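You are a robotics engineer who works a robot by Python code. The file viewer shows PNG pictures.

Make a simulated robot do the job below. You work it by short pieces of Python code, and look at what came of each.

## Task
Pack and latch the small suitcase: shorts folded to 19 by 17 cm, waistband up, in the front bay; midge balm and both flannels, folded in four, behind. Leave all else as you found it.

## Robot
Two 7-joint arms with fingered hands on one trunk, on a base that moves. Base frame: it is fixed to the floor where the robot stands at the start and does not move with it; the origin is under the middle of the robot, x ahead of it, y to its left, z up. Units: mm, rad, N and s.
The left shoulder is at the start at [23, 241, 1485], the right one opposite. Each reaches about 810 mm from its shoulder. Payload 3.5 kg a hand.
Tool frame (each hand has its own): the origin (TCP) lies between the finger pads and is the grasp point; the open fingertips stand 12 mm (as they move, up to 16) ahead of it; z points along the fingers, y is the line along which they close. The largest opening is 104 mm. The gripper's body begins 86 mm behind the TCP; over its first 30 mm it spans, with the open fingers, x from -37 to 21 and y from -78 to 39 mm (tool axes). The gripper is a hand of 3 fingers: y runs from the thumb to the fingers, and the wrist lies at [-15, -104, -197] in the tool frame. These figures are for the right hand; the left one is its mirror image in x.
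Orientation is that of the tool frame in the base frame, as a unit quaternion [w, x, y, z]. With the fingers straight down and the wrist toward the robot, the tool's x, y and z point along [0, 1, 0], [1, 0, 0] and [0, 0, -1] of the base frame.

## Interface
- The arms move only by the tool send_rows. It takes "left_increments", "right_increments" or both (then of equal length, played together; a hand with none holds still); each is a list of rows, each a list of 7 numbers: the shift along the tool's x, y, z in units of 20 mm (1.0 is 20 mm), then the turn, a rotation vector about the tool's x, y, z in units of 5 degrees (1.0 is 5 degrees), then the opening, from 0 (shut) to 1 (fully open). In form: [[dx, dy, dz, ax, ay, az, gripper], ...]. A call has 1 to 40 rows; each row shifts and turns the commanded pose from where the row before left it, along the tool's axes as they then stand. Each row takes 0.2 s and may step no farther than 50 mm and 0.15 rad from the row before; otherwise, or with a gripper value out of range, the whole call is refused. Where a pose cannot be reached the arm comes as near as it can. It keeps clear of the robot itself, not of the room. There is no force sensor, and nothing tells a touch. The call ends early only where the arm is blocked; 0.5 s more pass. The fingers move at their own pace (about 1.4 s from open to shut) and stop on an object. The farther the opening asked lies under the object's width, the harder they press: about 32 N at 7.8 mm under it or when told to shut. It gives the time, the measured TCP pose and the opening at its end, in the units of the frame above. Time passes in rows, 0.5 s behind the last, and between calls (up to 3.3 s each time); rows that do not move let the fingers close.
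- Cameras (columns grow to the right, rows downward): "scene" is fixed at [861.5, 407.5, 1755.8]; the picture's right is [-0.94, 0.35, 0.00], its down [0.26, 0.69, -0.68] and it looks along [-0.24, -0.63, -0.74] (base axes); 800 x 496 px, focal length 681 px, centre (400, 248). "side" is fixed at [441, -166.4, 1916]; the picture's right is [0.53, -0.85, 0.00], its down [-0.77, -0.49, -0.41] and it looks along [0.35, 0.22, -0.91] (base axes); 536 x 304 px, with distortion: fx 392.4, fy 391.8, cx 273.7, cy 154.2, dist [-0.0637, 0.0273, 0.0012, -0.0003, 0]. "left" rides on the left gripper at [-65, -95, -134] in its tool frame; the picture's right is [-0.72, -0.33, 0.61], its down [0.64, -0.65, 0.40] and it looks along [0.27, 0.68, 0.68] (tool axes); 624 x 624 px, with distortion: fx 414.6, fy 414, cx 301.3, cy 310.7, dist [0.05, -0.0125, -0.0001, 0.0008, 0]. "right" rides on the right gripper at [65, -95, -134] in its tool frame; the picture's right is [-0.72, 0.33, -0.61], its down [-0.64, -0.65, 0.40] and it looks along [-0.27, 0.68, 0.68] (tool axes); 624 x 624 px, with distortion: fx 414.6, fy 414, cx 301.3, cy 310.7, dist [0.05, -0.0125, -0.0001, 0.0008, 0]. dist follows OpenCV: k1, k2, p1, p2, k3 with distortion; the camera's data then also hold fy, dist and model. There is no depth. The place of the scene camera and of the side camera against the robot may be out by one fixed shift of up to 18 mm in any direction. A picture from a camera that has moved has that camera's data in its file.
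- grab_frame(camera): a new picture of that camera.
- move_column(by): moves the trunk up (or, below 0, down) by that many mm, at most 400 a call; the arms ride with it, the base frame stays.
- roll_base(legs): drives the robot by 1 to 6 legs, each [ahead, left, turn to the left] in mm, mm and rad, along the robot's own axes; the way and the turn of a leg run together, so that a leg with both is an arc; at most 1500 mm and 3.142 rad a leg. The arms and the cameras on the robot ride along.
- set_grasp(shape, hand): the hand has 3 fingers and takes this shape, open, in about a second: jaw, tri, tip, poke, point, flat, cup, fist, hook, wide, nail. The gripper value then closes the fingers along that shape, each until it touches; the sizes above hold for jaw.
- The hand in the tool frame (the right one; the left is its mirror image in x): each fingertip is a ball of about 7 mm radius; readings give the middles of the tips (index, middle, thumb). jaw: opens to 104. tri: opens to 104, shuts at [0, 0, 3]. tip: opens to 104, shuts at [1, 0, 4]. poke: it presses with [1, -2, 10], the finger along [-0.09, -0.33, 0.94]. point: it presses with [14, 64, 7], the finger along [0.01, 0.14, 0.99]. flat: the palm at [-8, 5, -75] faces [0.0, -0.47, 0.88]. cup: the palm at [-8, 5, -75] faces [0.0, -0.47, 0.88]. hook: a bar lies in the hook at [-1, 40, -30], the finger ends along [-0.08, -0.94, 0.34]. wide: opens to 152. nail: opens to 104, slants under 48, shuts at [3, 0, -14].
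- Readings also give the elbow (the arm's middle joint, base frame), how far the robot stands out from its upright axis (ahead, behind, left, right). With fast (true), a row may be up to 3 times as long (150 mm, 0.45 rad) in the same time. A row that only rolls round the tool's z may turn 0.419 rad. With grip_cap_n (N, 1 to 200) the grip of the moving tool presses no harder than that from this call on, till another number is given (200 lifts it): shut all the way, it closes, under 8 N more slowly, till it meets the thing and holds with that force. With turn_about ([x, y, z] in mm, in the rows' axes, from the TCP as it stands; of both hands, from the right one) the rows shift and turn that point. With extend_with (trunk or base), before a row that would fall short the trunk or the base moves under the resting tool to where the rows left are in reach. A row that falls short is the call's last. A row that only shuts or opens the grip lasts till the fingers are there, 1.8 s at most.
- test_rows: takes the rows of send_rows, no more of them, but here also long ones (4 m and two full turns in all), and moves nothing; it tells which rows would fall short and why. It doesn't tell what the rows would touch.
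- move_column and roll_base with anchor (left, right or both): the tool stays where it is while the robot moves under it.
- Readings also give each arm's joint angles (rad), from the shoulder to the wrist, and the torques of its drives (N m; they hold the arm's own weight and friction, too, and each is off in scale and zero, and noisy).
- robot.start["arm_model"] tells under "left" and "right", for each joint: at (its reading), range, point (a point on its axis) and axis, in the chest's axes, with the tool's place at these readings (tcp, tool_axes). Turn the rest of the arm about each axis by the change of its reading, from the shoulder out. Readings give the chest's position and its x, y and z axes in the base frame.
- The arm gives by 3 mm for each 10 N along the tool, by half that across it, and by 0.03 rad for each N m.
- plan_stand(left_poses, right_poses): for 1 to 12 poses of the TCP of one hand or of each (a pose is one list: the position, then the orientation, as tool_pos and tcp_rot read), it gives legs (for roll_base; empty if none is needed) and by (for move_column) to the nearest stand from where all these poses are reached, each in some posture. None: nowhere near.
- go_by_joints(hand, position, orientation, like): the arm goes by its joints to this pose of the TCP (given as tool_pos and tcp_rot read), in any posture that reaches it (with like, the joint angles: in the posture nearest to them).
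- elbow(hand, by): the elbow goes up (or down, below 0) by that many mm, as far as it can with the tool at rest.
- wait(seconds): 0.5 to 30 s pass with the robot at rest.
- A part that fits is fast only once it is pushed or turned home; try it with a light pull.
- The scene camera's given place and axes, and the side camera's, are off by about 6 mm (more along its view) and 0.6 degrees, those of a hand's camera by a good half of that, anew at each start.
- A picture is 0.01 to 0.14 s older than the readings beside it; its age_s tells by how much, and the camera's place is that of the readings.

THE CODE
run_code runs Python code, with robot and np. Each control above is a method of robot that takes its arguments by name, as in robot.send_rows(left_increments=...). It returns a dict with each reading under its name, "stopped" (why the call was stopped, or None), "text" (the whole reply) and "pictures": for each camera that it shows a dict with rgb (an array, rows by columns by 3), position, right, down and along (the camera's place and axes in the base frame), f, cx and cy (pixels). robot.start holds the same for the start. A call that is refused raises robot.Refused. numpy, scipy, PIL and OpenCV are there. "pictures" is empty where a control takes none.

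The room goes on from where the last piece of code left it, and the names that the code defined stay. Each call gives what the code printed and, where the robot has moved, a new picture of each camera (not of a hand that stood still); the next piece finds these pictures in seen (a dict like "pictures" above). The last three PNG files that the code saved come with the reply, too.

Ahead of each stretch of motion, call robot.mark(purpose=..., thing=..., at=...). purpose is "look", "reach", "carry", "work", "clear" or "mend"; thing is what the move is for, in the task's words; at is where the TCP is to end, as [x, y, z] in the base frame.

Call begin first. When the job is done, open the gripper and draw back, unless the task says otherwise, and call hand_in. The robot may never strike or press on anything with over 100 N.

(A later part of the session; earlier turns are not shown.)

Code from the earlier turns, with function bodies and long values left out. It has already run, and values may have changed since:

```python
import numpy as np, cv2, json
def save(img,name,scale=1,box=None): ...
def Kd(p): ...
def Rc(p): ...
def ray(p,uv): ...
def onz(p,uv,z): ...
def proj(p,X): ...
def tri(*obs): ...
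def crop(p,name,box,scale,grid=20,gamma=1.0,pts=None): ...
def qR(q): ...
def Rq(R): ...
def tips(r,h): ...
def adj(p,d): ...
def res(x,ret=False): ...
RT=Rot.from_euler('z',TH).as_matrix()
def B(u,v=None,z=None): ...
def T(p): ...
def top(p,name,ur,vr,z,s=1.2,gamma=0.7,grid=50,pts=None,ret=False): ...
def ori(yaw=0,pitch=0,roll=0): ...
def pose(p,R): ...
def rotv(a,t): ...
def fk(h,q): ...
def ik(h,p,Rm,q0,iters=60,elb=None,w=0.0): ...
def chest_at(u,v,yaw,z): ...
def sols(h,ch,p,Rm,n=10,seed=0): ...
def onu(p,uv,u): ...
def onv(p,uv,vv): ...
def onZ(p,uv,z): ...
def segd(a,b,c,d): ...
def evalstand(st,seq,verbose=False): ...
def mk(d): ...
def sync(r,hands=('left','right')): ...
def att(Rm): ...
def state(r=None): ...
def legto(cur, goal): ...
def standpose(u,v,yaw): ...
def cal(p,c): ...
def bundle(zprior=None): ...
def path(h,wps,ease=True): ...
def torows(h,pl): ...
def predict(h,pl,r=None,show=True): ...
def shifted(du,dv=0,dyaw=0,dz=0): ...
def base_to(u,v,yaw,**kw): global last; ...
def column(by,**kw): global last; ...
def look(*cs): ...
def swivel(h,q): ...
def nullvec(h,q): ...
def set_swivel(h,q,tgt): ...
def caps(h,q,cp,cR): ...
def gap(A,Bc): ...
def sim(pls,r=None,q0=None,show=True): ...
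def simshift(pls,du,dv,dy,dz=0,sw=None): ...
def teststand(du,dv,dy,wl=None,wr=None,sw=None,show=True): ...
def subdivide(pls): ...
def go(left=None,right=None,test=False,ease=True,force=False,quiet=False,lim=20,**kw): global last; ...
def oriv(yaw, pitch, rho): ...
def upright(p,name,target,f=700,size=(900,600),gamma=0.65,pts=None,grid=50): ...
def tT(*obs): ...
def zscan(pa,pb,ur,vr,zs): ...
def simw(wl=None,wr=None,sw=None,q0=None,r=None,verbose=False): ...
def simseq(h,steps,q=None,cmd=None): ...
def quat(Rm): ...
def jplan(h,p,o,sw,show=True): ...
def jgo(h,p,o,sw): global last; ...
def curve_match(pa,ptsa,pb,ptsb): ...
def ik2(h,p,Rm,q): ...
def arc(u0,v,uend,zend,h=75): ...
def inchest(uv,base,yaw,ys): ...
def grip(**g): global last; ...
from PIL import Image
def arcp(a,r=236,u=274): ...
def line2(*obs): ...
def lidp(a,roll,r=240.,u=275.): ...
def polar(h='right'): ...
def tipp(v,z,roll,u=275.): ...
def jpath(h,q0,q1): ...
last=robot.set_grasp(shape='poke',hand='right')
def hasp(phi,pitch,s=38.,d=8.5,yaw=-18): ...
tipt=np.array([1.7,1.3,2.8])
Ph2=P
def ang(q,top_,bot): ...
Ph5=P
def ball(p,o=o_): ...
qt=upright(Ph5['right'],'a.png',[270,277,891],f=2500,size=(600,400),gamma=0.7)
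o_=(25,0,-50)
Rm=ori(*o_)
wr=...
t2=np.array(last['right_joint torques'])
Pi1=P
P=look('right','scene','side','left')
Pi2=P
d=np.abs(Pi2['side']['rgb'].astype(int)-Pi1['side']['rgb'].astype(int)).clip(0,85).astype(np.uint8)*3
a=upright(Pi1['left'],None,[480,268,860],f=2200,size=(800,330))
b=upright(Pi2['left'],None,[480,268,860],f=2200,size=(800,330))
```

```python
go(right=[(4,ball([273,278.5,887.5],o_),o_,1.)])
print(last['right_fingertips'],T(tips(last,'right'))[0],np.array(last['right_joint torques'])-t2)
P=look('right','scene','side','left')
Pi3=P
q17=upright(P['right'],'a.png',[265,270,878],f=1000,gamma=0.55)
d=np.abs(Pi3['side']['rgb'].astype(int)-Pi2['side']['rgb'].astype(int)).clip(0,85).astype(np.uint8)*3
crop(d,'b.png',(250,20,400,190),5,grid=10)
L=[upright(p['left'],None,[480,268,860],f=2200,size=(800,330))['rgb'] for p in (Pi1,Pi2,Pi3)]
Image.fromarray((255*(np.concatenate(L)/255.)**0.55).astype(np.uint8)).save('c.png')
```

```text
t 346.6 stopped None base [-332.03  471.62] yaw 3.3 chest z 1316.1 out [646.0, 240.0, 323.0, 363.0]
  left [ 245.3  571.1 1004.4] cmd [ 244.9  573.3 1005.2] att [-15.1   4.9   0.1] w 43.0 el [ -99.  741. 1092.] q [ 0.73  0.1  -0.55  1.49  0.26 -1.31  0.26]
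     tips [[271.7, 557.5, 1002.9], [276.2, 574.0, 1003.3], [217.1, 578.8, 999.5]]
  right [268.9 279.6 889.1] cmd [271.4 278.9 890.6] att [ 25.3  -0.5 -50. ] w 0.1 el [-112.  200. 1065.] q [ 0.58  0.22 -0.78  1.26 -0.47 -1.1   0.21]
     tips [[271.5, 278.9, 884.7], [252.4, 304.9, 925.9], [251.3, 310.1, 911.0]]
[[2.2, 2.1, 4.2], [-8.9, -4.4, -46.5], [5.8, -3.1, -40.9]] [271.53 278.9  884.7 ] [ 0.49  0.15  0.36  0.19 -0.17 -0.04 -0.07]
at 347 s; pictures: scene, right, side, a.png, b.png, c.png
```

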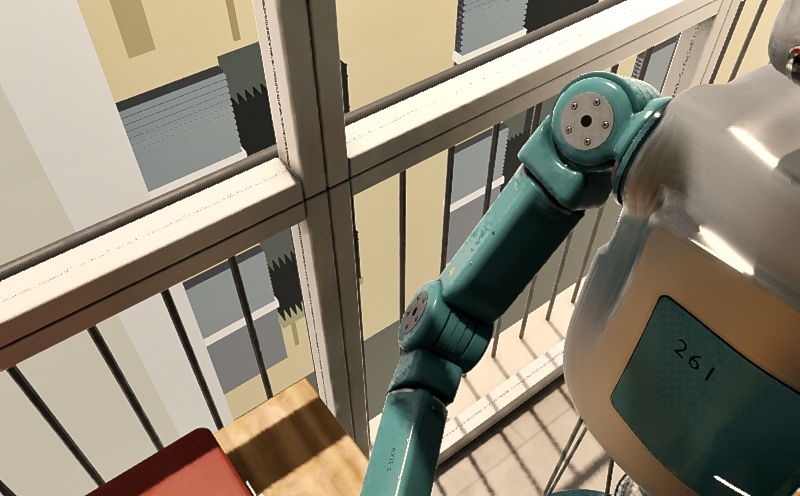

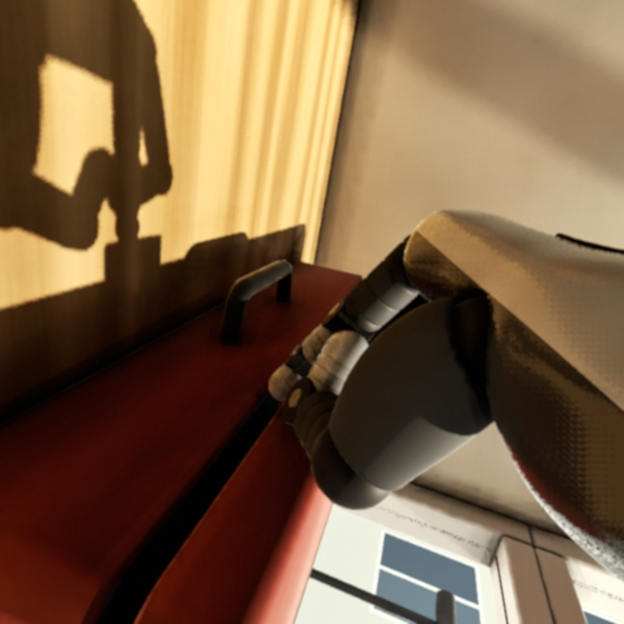

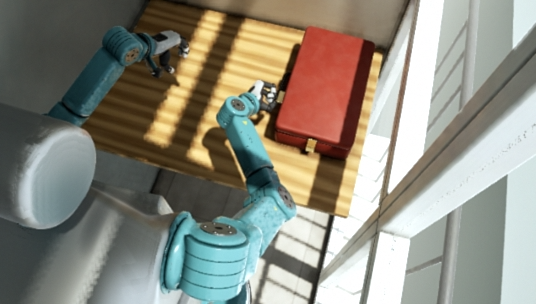

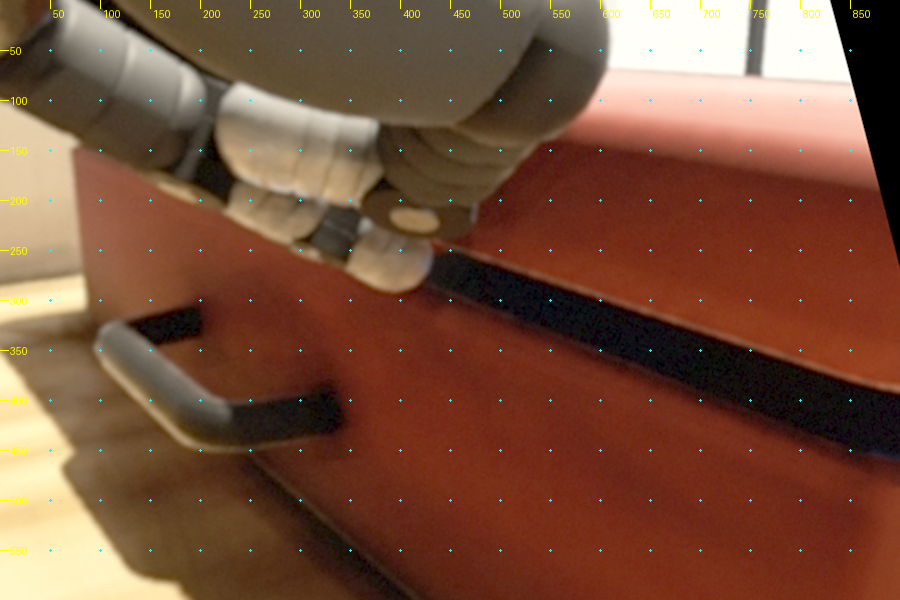

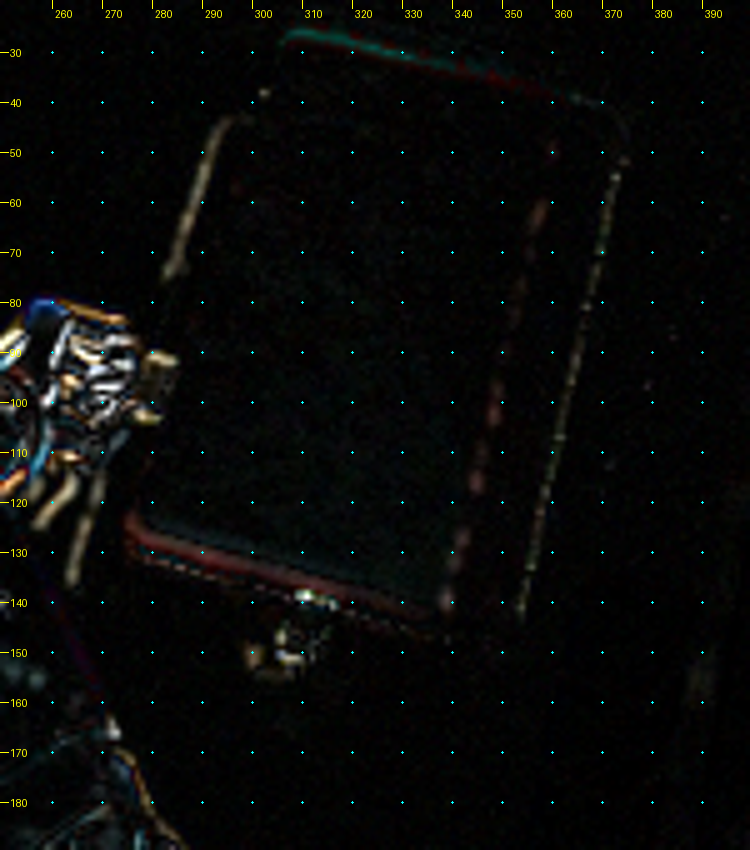

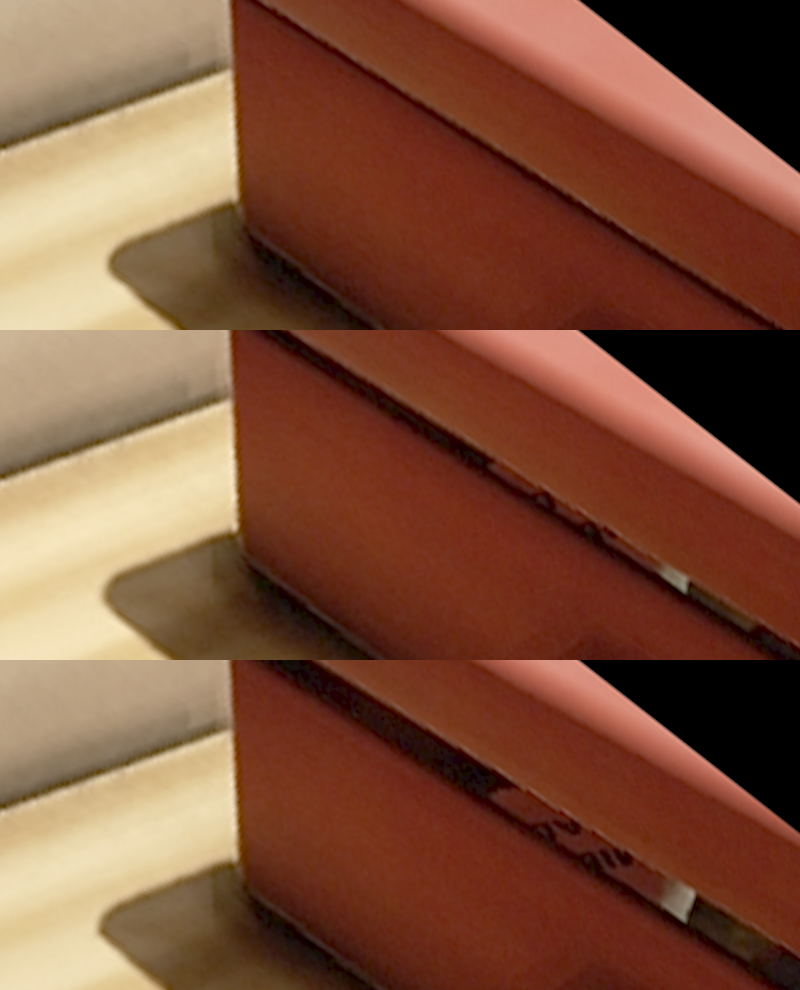

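```python
def avg(cam,n=8):
    ps=[look(cam)[cam] for _ in range(n)]; p=dict(ps[0]); p['rgb']=np.mean([x['rgb'] for x in ps],0).astype(np.uint8); return p
sa=avg('side')
ims=[]
for p in (Pi1['side'],Pi2['side'],sa):
    crop(p,'t.png',(296,130,326,162),11,gamma=0.8,grid=5); ims.append(Image.open('t.png').copy())
im=Image.new('RGB',(ims[0].width*3,ims[0].height)); [im.paste(x,(i*ims[0].width,0)) for i,x in enumerate(ims)]; im.save('a.png')
ims=[]
for p in (Pi1['scene'],Pi2['scene'],Pi3['scene']):
    crop(p,'t.png',(230,460,270,496),8,gamma=0.6,grid=10); ims.append(Image.open('t.png').copy())
im=Image.new('RGB',(ims[0].width*3,ims[0].height)); [im.paste(x,(i*ims[0].width,0)) for i,x in enumerate(ims)]; im.save('b.png')
upright(Ph2['right'],'c.png',[163,151,850],f=3000,gamma=0.4)
```

```text
at 347 s; pictures: t.png, b.png, c.png
```

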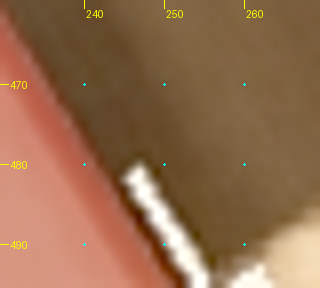

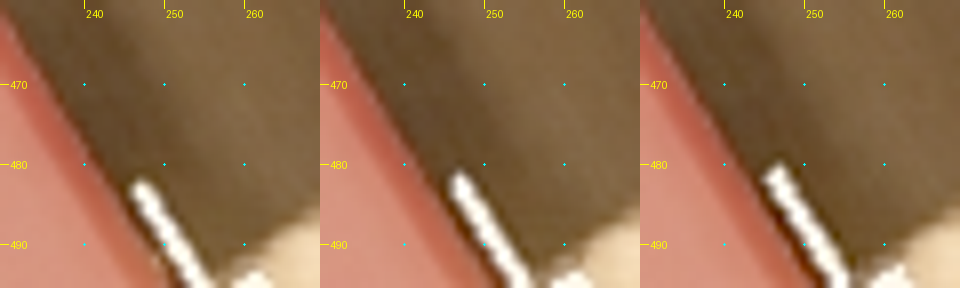

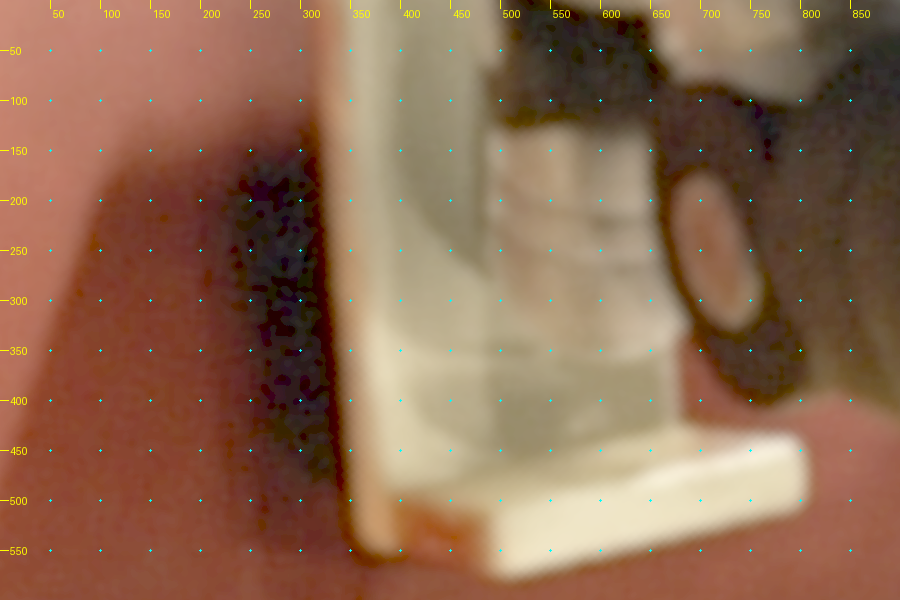

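```python
go(right=[(5,ball([273,275.5,899],o_),o_,1.)])
print(last['right_fingertips'],T(tips(last,'right'))[0],np.array(last['right_joint torques'])-t2)
P=look('right','scene','side','left')
Pi4=P
q18=upright(P['right'],'a.png',[265,270,878],f=1000,gamma=0.55)
sb=avg('side')
ims=[]
for p in (Pi1['side'],sa,sb):
    crop(p,'b.png',(296,130,326,162),11,gamma=0.8,grid=5); ims.append(Image.open('b.png').copy())
im=Image.new('RGB',(ims[0].width*3,ims[0].height)); [im.paste(x,(i*ims[0].width,0)) for i,x in enumerate(ims)]; im.save('b.png')
L=[upright(p['left'],None,[480,268,860],f=2200,size=(800,330))['rgb'] for p in (Pi1,Pi3,Pi4)]
Image.fromarray((255*(np.concatenate(L)/255.)**0.55).astype(np.uint8)).save('c.png')
```

```text
t 347.9 stopped None base [-332.03  471.62] yaw 3.3 chest z 1316.1 out [646.0, 240.0, 323.0, 367.0]
  left [ 245.3  571.2 1004.4] cmd [ 244.9  573.3 1005.2] att [-15.1   4.9   0.1] w 43.0 el [ -99.  741. 1092.] q [ 0.73  0.1  -0.55  1.49  0.26 -1.31  0.26]
     tips [[271.7, 557.6, 1002.9], [276.3, 574.1, 1003.3], [217.2, 578.9, 999.5]]
  right [269.6 278.  901.2] cmd [271.4 275.9 902.1] att [ 25.3  -0.5 -50. ] w 0.1 el [-106.  195. 1068.] q [ 0.58  0.23 -0.77  1.31 -0.45 -1.13  0.17]
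     tips [[271.4, 277.1, 898.2], [253.1, 303.3, 938.0], [251.9, 308.4, 923.1]]
[[1.3, 1.3, 3.1], [-8.9, -4.4, -46.5], [5.8, -3.1, -40.9]] [271.36 277.14 898.2 ] [ 1.04  0.37  0.55  0.14 -0.16 -0.14 -0.09]
at 348 s; pictures: scene, right, side, a.png, b.png, c.png
```

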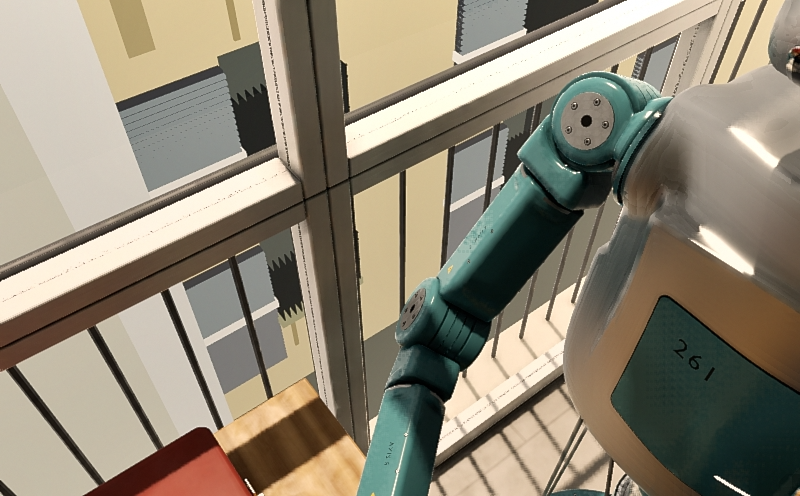

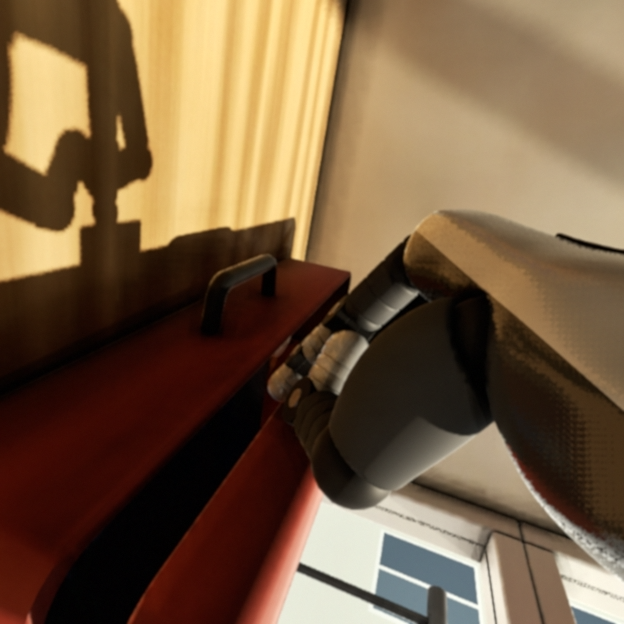

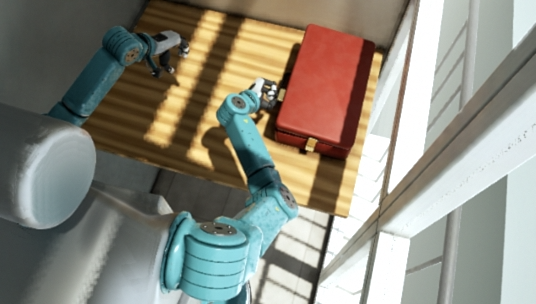

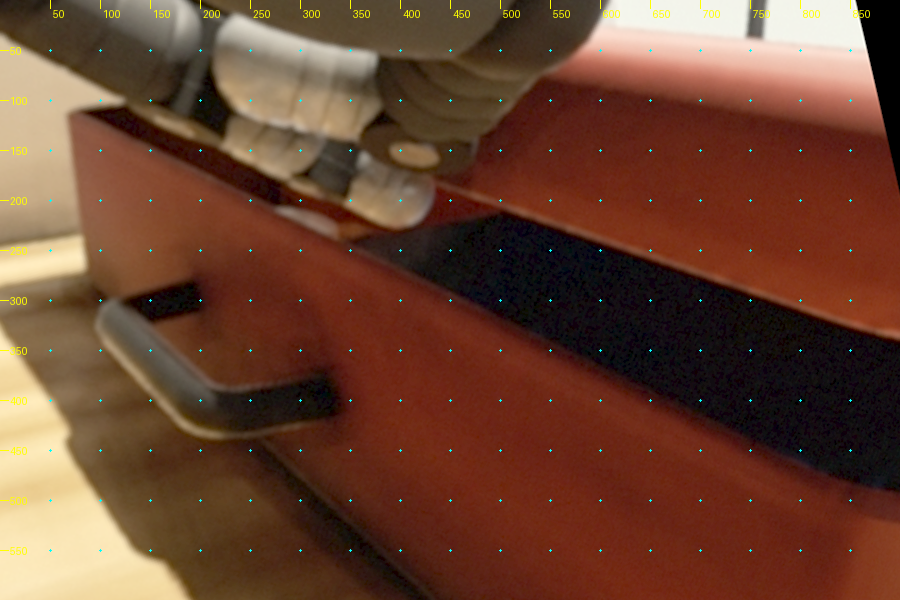

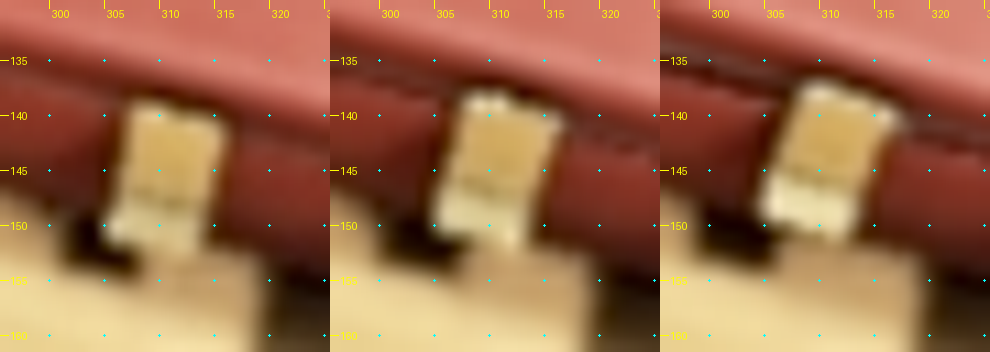

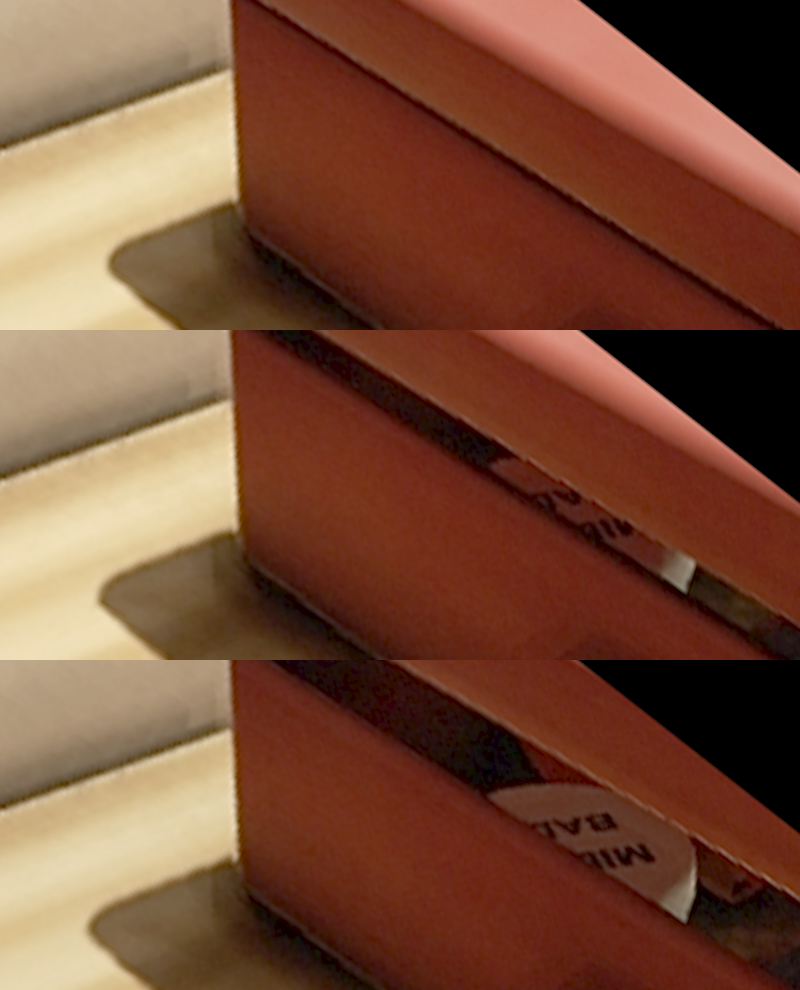

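```python
robot.mark(purpose='mend',thing='suitcase hasp',at=B(hasp(0,45,s=44)).tolist())
go(right=[(3,ball([273,277.5,880],o_),o_,1.),(4,ball([273,279.5,866],o_),o_,1.)],quiet=True)
Pj0=look('left','side')
wr=[(3,ball([264,305,870],o_),o_,1.),(4,[205,320,882],(8,10,-36),1.),(5,[130,272,885],(-14,28,-12),1.),(7,[134,152,868],(-18,44,0),1.)]
simw(wr=wr,verbose=2)
go(right=wr)
P=look('right','scene','side','left')
Pj1=P
q19=upright(P['right'],'a.png',[164,151,862],f=2000,gamma=0.7)
L=[upright(p['left'],None,[480,268,860],f=2200,size=(800,330))['rgb'] for p in (Pi1,Pj0,Pj1)]
Image.fromarray((255*(np.concatenate(L)/255.)**0.55).astype(np.uint8)).save('c.png')
```

```text
right 1 [267. 296. 871.] el [-108.  216. 1064.] wr [ 112.  380. 1010.] [ 0.58  0.16 -0.79  1.17 -0.54 -1.07  0.28] 0.2 35
right 3 [253. 311. 875.] el [-116.  224. 1059.] wr [ 102.  395. 1016.] [ 0.55  0.13 -0.77  1.22 -0.57 -1.13  0.36] 0.0 32
right 5 [221. 319. 880.] el [-129.  213. 1052.] wr [  74.  403. 1026.] [ 0.5   0.17 -0.82  1.37 -0.56 -1.28  0.55] 0.0 33
right 7 [188. 317. 883.] el [-158.  196. 1039.] wr [  36.  397. 1027.] [ 0.39  0.22 -0.82  1.54 -0.62 -1.35  0.75] 0.0 31
right 9 [149. 298. 884.] el [-205.  167. 1029.] wr [ -14.  371. 1019.] [ 0.22  0.31 -0.78  1.73 -0.73 -1.34  0.98] 0.0 29
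right 11 [130. 272. 885.] el [-238.  143. 1029.] wr [ -42.  342. 1009.] [ 0.1   0.38 -0.73  1.83 -0.82 -1.29  1.21] 0.0 30
right 13 [131. 236. 882.] el [-256.  109. 1040.] wr [-56. 299. 987.] [ 0.03  0.49 -0.7   1.83 -0.91 -1.16  1.41] 0.0 38
right 15 [132. 190. 875.] el [-270.   79. 1055.] wr [-67. 246. 960.] [-0.04  0.6  -0.66  1.77 -1.04 -1.04  1.68] 0.0 49
right 17 [134. 157. 869.] el [-275.   63. 1065.] wr [-72. 209. 940.] [-0.07  0.66 -0.63  1.69 -1.16 -0.97  1.9 ] 0.0 58
 sim {'wall': 426.0, 'win': 24.0, 'back': 317.0, 'gap': 96.0, 'mg': 0.53, 'low': 873.0}
    right end el [-276.   61. 1066.] wr [-72. 203. 938.] [-0.07  0.67 -0.63  1.68 -1.18 -0.96  1.93] swivel 59.0
t 354.0 stopped None base [-332.03  471.62] yaw 3.3 chest z 1315.9 out [646.0, 240.0, 323.0, 477.0]
  left [ 245.3  571.1 1004.4] cmd [ 244.9  573.3 1005.2] att [-15.1   4.9   0.1] w 43.0 el [ -99.  741. 1092.] q [ 0.73  0.1  -0.55  1.5   0.26 -1.31  0.26]
     tips [[271.7, 557.4, 1002.9], [276.2, 573.9, 1003.3], [217.1, 578.7, 999.5]]
  right [132.7 150.8 868.4] cmd [134. 152. 868.] att [-17.6  43.6  -0.2] w 0.1 el [-290.   72. 1059.] q [-0.14  0.6  -0.51  1.69 -1.22 -0.87  1.89]
     tips [[136.0, 151.1, 867.0], [96.4, 153.1, 899.1], [105.5, 165.7, 895.9]]
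at 354 s; pictures: scene, right, side, a.png, c.png
```

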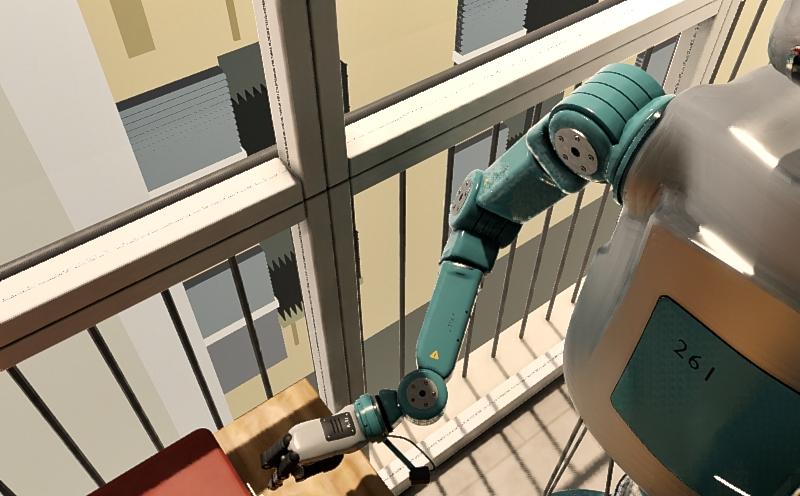

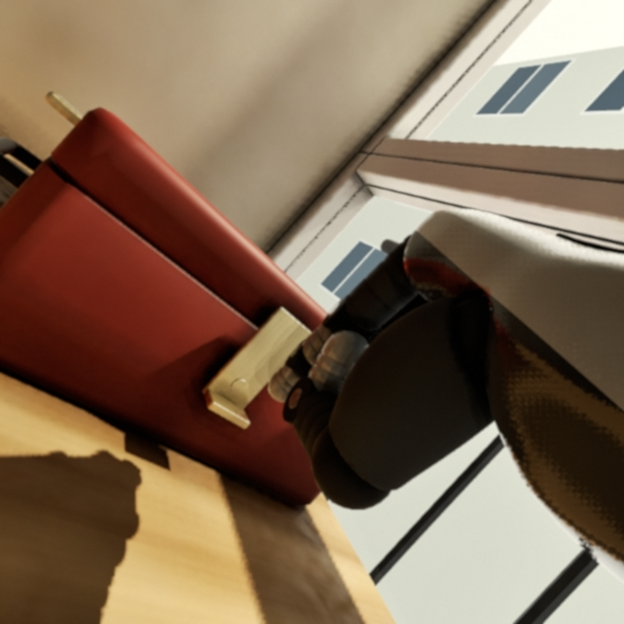

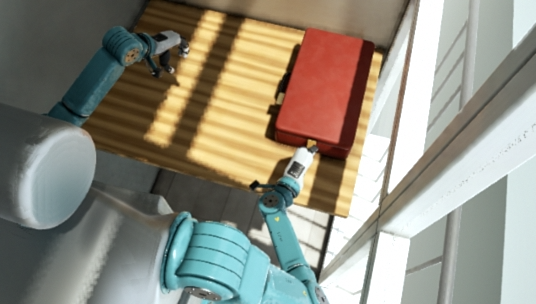

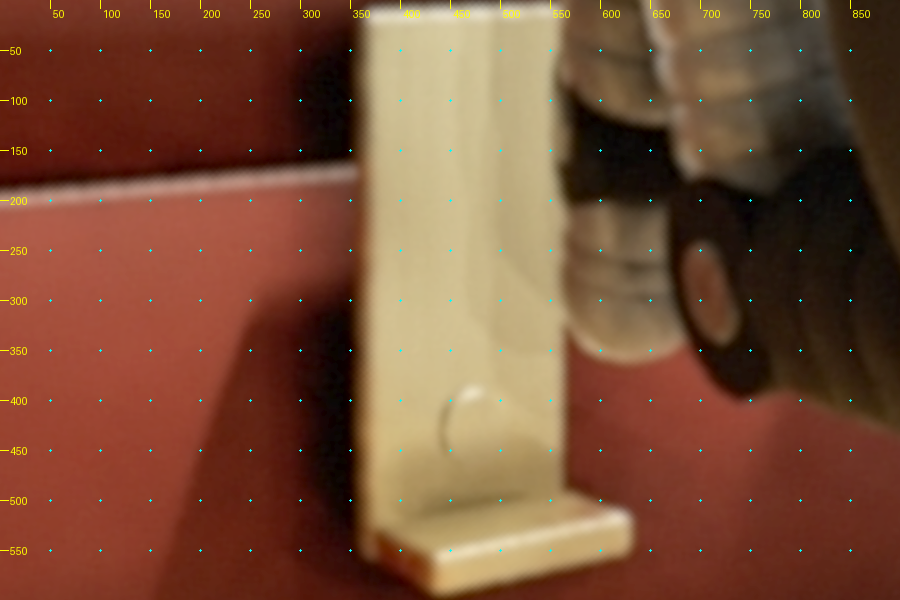

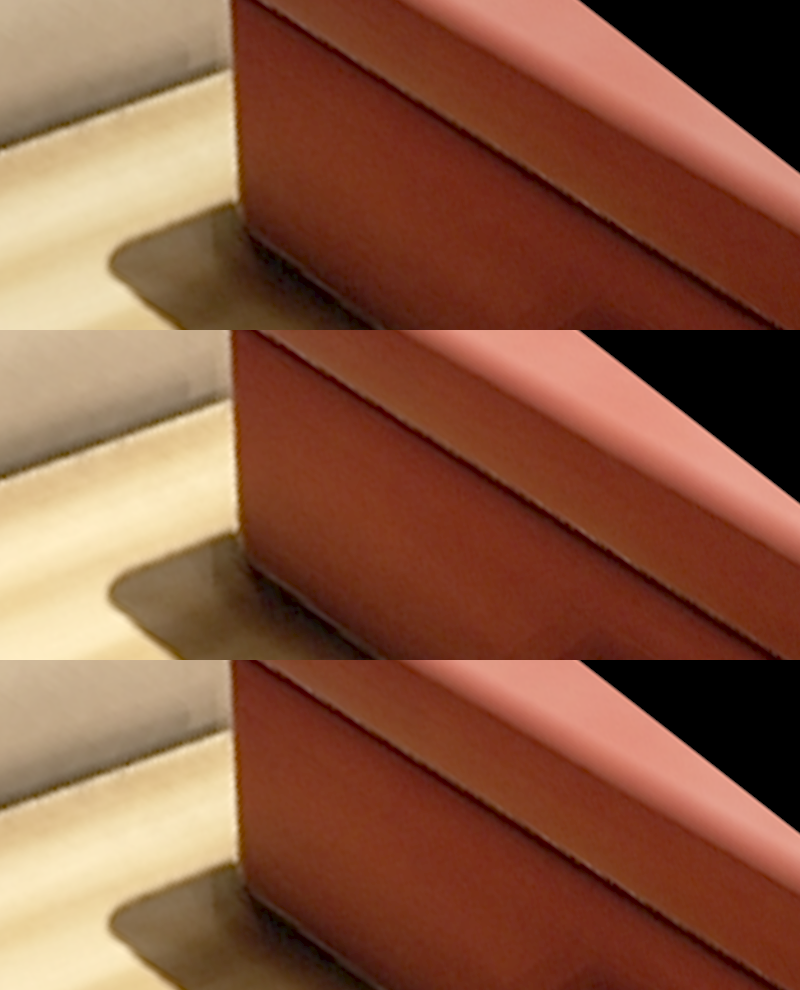

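```python
print([onv(q19,uv,162.).round(1).tolist() for uv in ((372,527),(436,552),(436,592),(365,555),(368,25))])
zl=float(onv(q19,(436,552),162.)[2]); print(zl)
o2=(-18,44,0)
t3=np.array(last['right_joint torques'])
go(right=[(3,ball([153.5,151.5,zl+15],o2),o2,1.),(3,ball([155,151.5,zl+3.5],o2),o2,1.)],lim=5)
print(last['right_fingertips'],T(tips(last,'right'))[0],np.array(last['right_joint torques'])-t3)
P=look('right'); q20=upright(P['right'],'a.png',[160,151,855],f=2000,gamma=0.7)
```

```text
[[161.7, 162.0, 840.1], [149.8, 162.0, 840.7], [149.8, 162.0, 836.6], [163.1, 162.0, 836.7], [161.7, 162.0, 890.6]]
840.6864134934424
t 355.6 stopped None base [-332.03  471.62] yaw 3.3 chest z 1315.9 out [646.0, 240.0, 323.0, 462.0]
  left [ 245.1  571.2 1004.5] cmd [ 244.9  573.3 1005.2] att [-15.1   5.    0.1] w 43.0 el [ -99.  741. 1092.] q [ 0.73  0.1  -0.55  1.5   0.26 -1.31  0.26]
     tips [[271.5, 557.6, 1003.1], [276.0, 574.0, 1003.5], [217.0, 578.8, 999.5]]
  right [149.9 150.9 847.1] cmd [151.7 150.8 845.3] att [-17.5  43.7  -0.3] w 0.1 el [-273.   90. 1050.] q [-0.06  0.56 -0.53  1.54 -1.28 -0.83  1.97]
     tips [[153.3, 151.2, 845.8], [113.7, 153.3, 877.7], [122.7, 165.8, 874.5]]
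[[1.3, 1.3, 3.1], [-8.9, -4.4, -46.5], [5.8, -3.1, -40.9]] [153.27 151.23 845.75] [-0.7  -0.29 -0.22 -0.36  0.21  0.06  0.05]
at 356 s; pictures: scene, right, side, a.png
```

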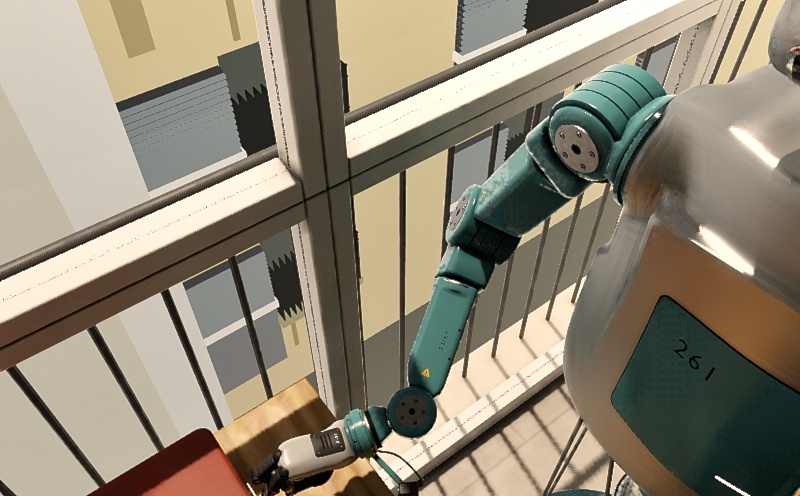

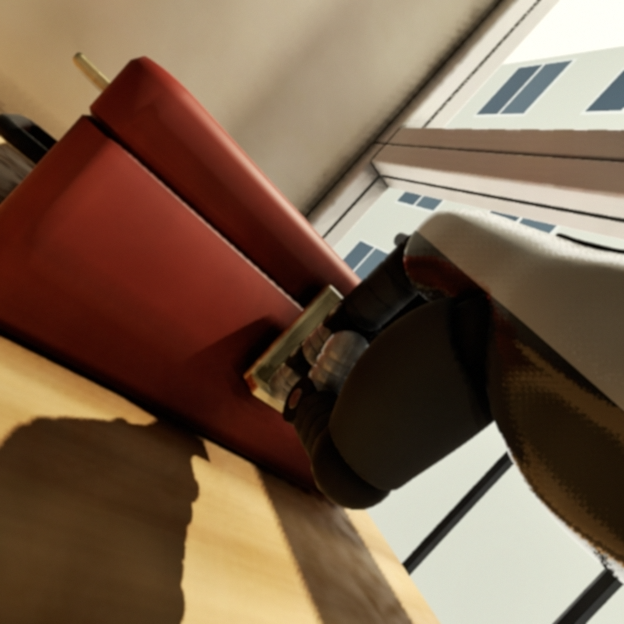

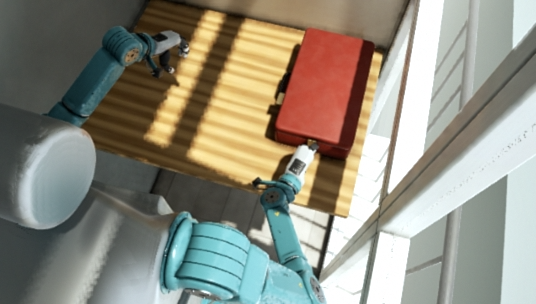

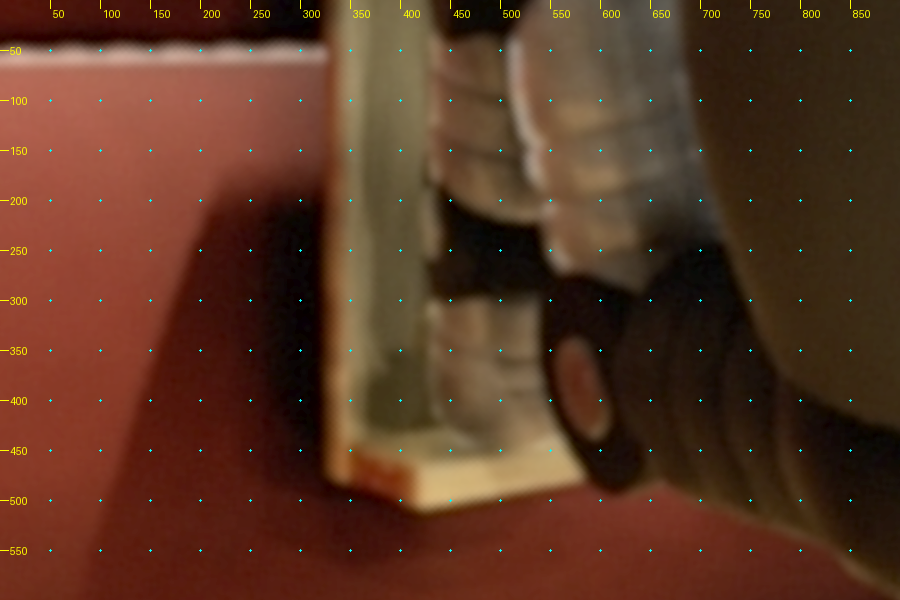

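```python
offv=np.array([0,0.9,0])
go(right=[(2,hasp(0,44,s=51,d=9)+offv,(-18,44,0),1.),(3,hasp(12,43,s=51,d=9)+offv,(-18,43,0),1.),(4,hasp(36,40,s=49.5,d=9)+offv,(-18,40,0),1.)],lim=5)
print(last['right_fingertips'],T(tips(last,'right'))[0],np.array(last['right_joint torques'])-t3)
P=look('right'); Pk1=P; q21=upright(P['right'],'a.png',[150,151,862],f=1800,gamma=0.5)
```

```text
t 357.7 stopped None base [-332.03  471.62] yaw 3.3 chest z 1316.1 out [646.0, 240.0, 323.0, 484.0]
  left [ 245.3  571.1 1004.4] cmd [ 244.9  573.3 1005.2] att [-15.1   4.9   0.1] w 43.0 el [ -99.  741. 1092.] q [ 0.73  0.1  -0.55  1.5   0.26 -1.31  0.26]
     tips [[271.7, 557.5, 1002.9], [276.2, 574.0, 1003.3], [217.1, 578.8, 999.5]]
  right [123.3 149.8 860. ] cmd [124.1 150.7 859.6] att [-17.6  39.8  -0.4] w 0.1 el [-295.   68. 1063.] q [-0.15  0.63 -0.52  1.72 -1.11 -0.88  1.83]
     tips [[126.2, 151.1, 858.0], [89.1, 151.7, 893.0], [98.0, 164.2, 889.4]]
[[2.1, 0.5, 3.0], [-8.9, -4.4, -46.5], [5.8, -3.1, -40.9]] [126.17 151.13 858.  ] [-1.03  0.82  0.39  0.19  0.11  0.15  0.02]
at 358 s; pictures: scene, right, side, a.png
```

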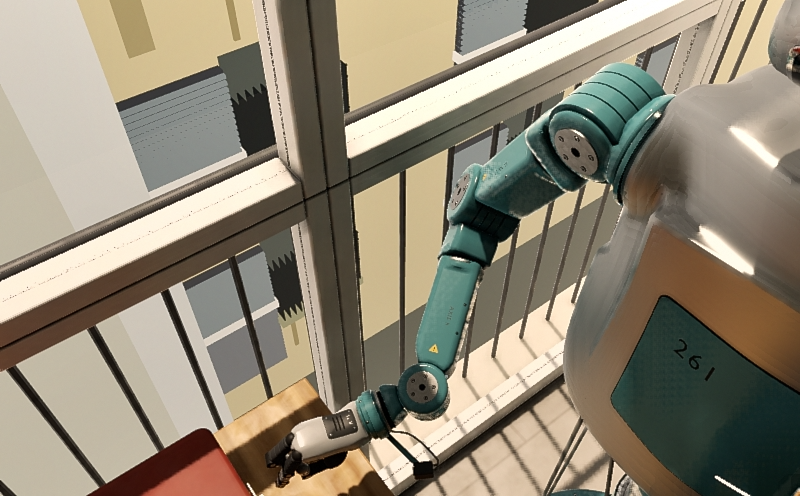

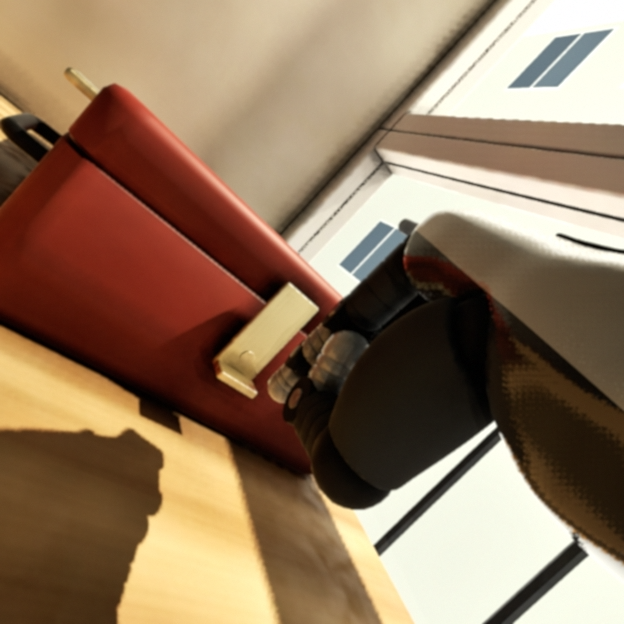

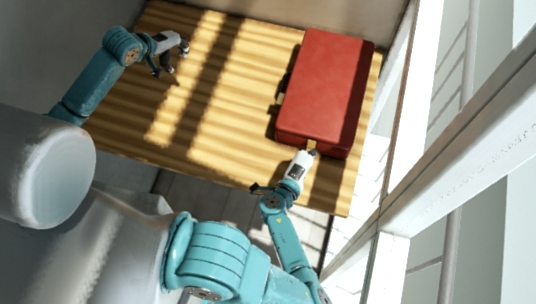

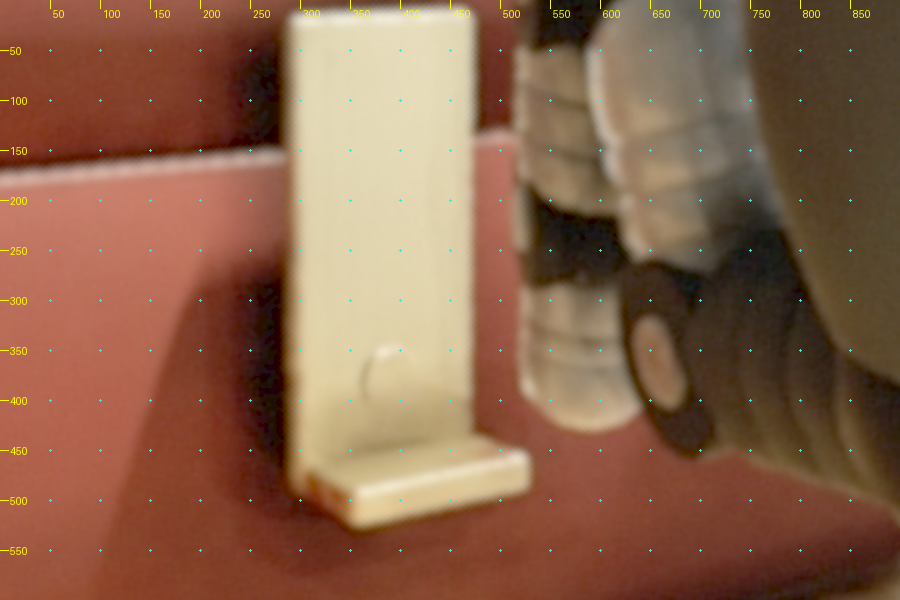

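```python
Y=-20
def hw(n,f,p,s,d): return (n,hasp(f,p,s=s,d=d,yaw=Y)+offv,(Y,p,0),1.)
w1=[hw(4,0,47,37,9.5),hw(3,0,47,53.5,7.2)]
w2=[hw(3,7,42,54,7.5),hw(2,16,36,53.5,8),hw(3,30,30,50,8.5)]
simw(wr=w1+w2,verbose=2)
go(right=w1,lim=5)
print(last['right_fingertips'],T(tips(last,'right'))[0],np.array(last['right_joint torques'])-t3)
P=look('right'); q22=upright(P['right'],'a.png',[160,151,855],f=2000,gamma=0.6)
```

```text
right 1 [137. 151. 859.] el [-285.   78. 1055.] wr [-67. 204. 934.] [-0.11  0.59 -0.53  1.65 -1.19 -0.88  1.88] 0.0 53
right 3 [151. 151. 857.] el [-274.   93. 1047.] wr [-57. 210. 915.] [-0.05  0.54 -0.55  1.54 -1.34 -0.91  1.99] 0.0 50
right 5 [153. 151. 844.] el [-269.   98. 1044.] wr [-55. 210. 903.] [-0.03  0.52 -0.56  1.47 -1.37 -0.9   2.05] 0.1 50
right 7 [152. 151. 841.] el [-269.   98. 1044.] wr [-54. 210. 905.] [-0.04  0.52 -0.56  1.48 -1.34 -0.89  2.02] 0.0 50
right 9 [146. 151. 842.] el [-275.   92. 1047.] wr [-56. 208. 918.] [-0.06  0.54 -0.53  1.55 -1.23 -0.87  1.92] 0.0 50
right 11 [138. 151. 845.] el [-281.   81. 1054.] wr [-55. 205. 944.] [-0.09  0.58 -0.5   1.66 -1.01 -0.86  1.73] 0.0 50
right 13 [130. 151. 854.] el [-282.   68. 1062.] wr [-55. 202. 969.] [-0.1   0.63 -0.48  1.77 -0.81 -0.89  1.58] 0.0 52
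 sim {'wall': 592.0, 'win': 28.0, 'back': 442.0, 'gap': 301.0, 'mg': 0.72, 'low': 836.0}
    right end el [-282.   65. 1064.] wr [-54. 201. 974.] [-0.1   0.64 -0.48  1.79 -0.76 -0.9   1.56] swivel 53.0
t 359.6 stopped None base [-332.03  471.62] yaw 3.3 chest z 1317.4 out [645.0, 240.0, 323.0, 451.0]
  left [ 244.4  571.9 1004.7] cmd [ 244.9  573.3 1005.2] att [-15.1   5.    0.1] w 43.0 el [ -99.  741. 1092.] q [ 0.73  0.1  -0.55  1.49  0.26 -1.31  0.26]
     tips [[270.8, 558.3, 1003.3], [275.3, 574.8, 1003.7], [216.2, 579.6, 999.7]]
  right [149.  151.2 844.6] cmd [153.2 150.9 840.5] att [-19.9  47.2  -0.1] w 0.1 el [-269.   98. 1046.] q [-0.04  0.52 -0.56  1.47 -1.38 -0.9   2.05]
     tips [[152.9, 152.4, 842.5], [111.1, 155.6, 873.0], [120.8, 167.7, 870.1]]
[[2.4, 0.7, 3.8], [-8.9, -4.4, -46.5], [5.8, -3.1, -40.9]] [152.87 152.35 842.53] [-1.94 -0.97 -1.19 -2.17  1.14  0.76 -0.1 ]
at 360 s; pictures: scene, right, side, a.png
```

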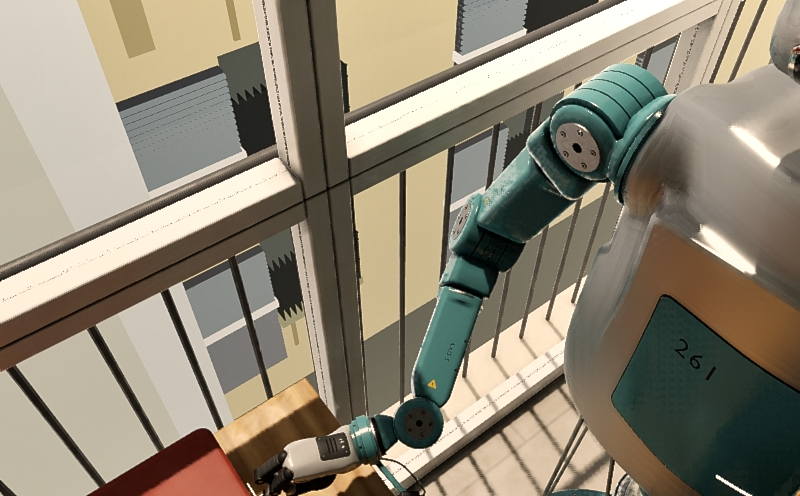

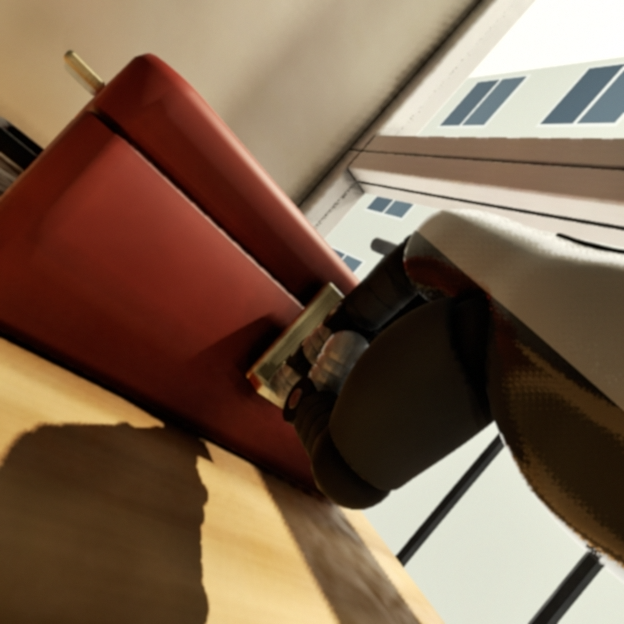

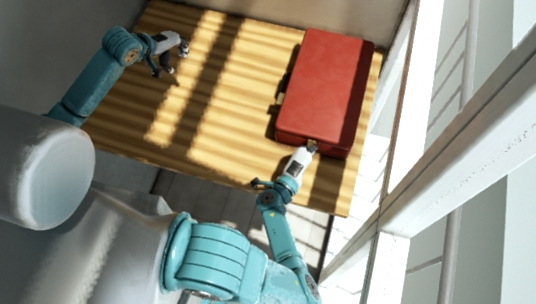

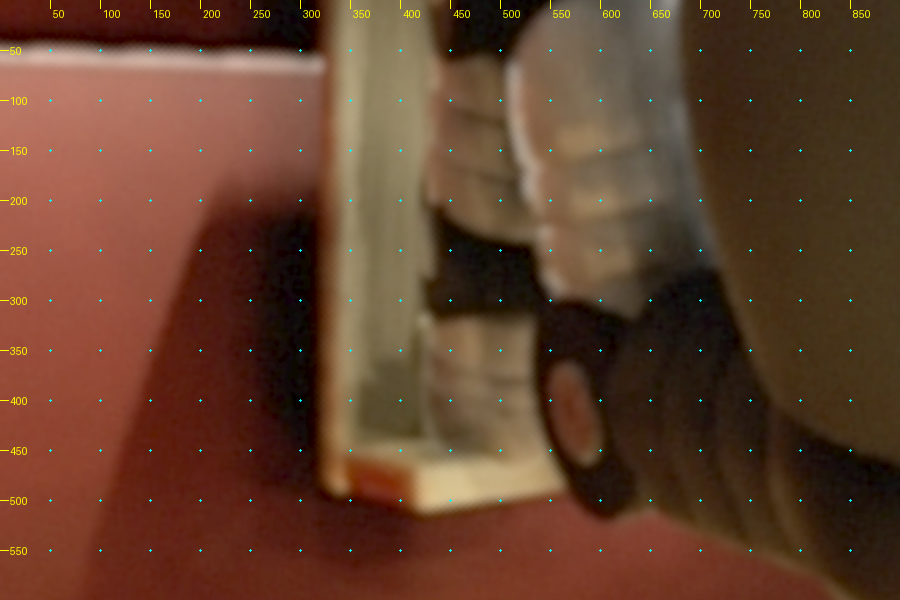

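```python
go(right=[hw(2,2,45,55,7.2),hw(3,9,41,55,7.5),hw(2,18,36,54.5,8),hw(3,30,31,52,8.5)],lim=5)
print(last['right_fingertips'],T(tips(last,'right'))[0],np.array(last['right_joint torques'])-t3)
P=look('right','side'); Pk2=P; q23=upright(P['right'],'a.png',[150,151,862],f=1800,gamma=0.5)
```

```text
t 362.0 stopped None base [-332.03  471.62] yaw 3.3 chest z 1316.1 out [646.0, 240.0, 323.0, 485.0]
  left [ 245.   572.6 1005.3] cmd [ 244.9  573.3 1005.2] att [-15.1   4.9   0.1] w 43.0 el [ -99.  741. 1092.] q [ 0.73  0.1  -0.55  1.5   0.26 -1.31  0.26]
     tips [[271.4, 558.9, 1003.8], [275.9, 575.4, 1004.2], [216.8, 580.2, 1000.4]]
  right [125.  151.2 855.5] cmd [127.4 150.8 853.9] att [-19.5  31.1  -0.3] w 0.1 el [-283.   65. 1060.] q [-0.12  0.63 -0.48  1.78 -0.81 -0.9   1.58]
     tips [[128.4, 153.9, 852.4], [95.9, 152.3, 893.1], [104.6, 164.8, 888.9]]
[[3.7, 0.4, 3.8], [-8.9, -4.4, -46.5], [5.8, -3.1, -40.9]] [128.41 153.93 852.44] [-0.64  1.12  0.64  0.4   0.08  0.31  0.03]
at 362 s; pictures: scene, right, side, a.png
```

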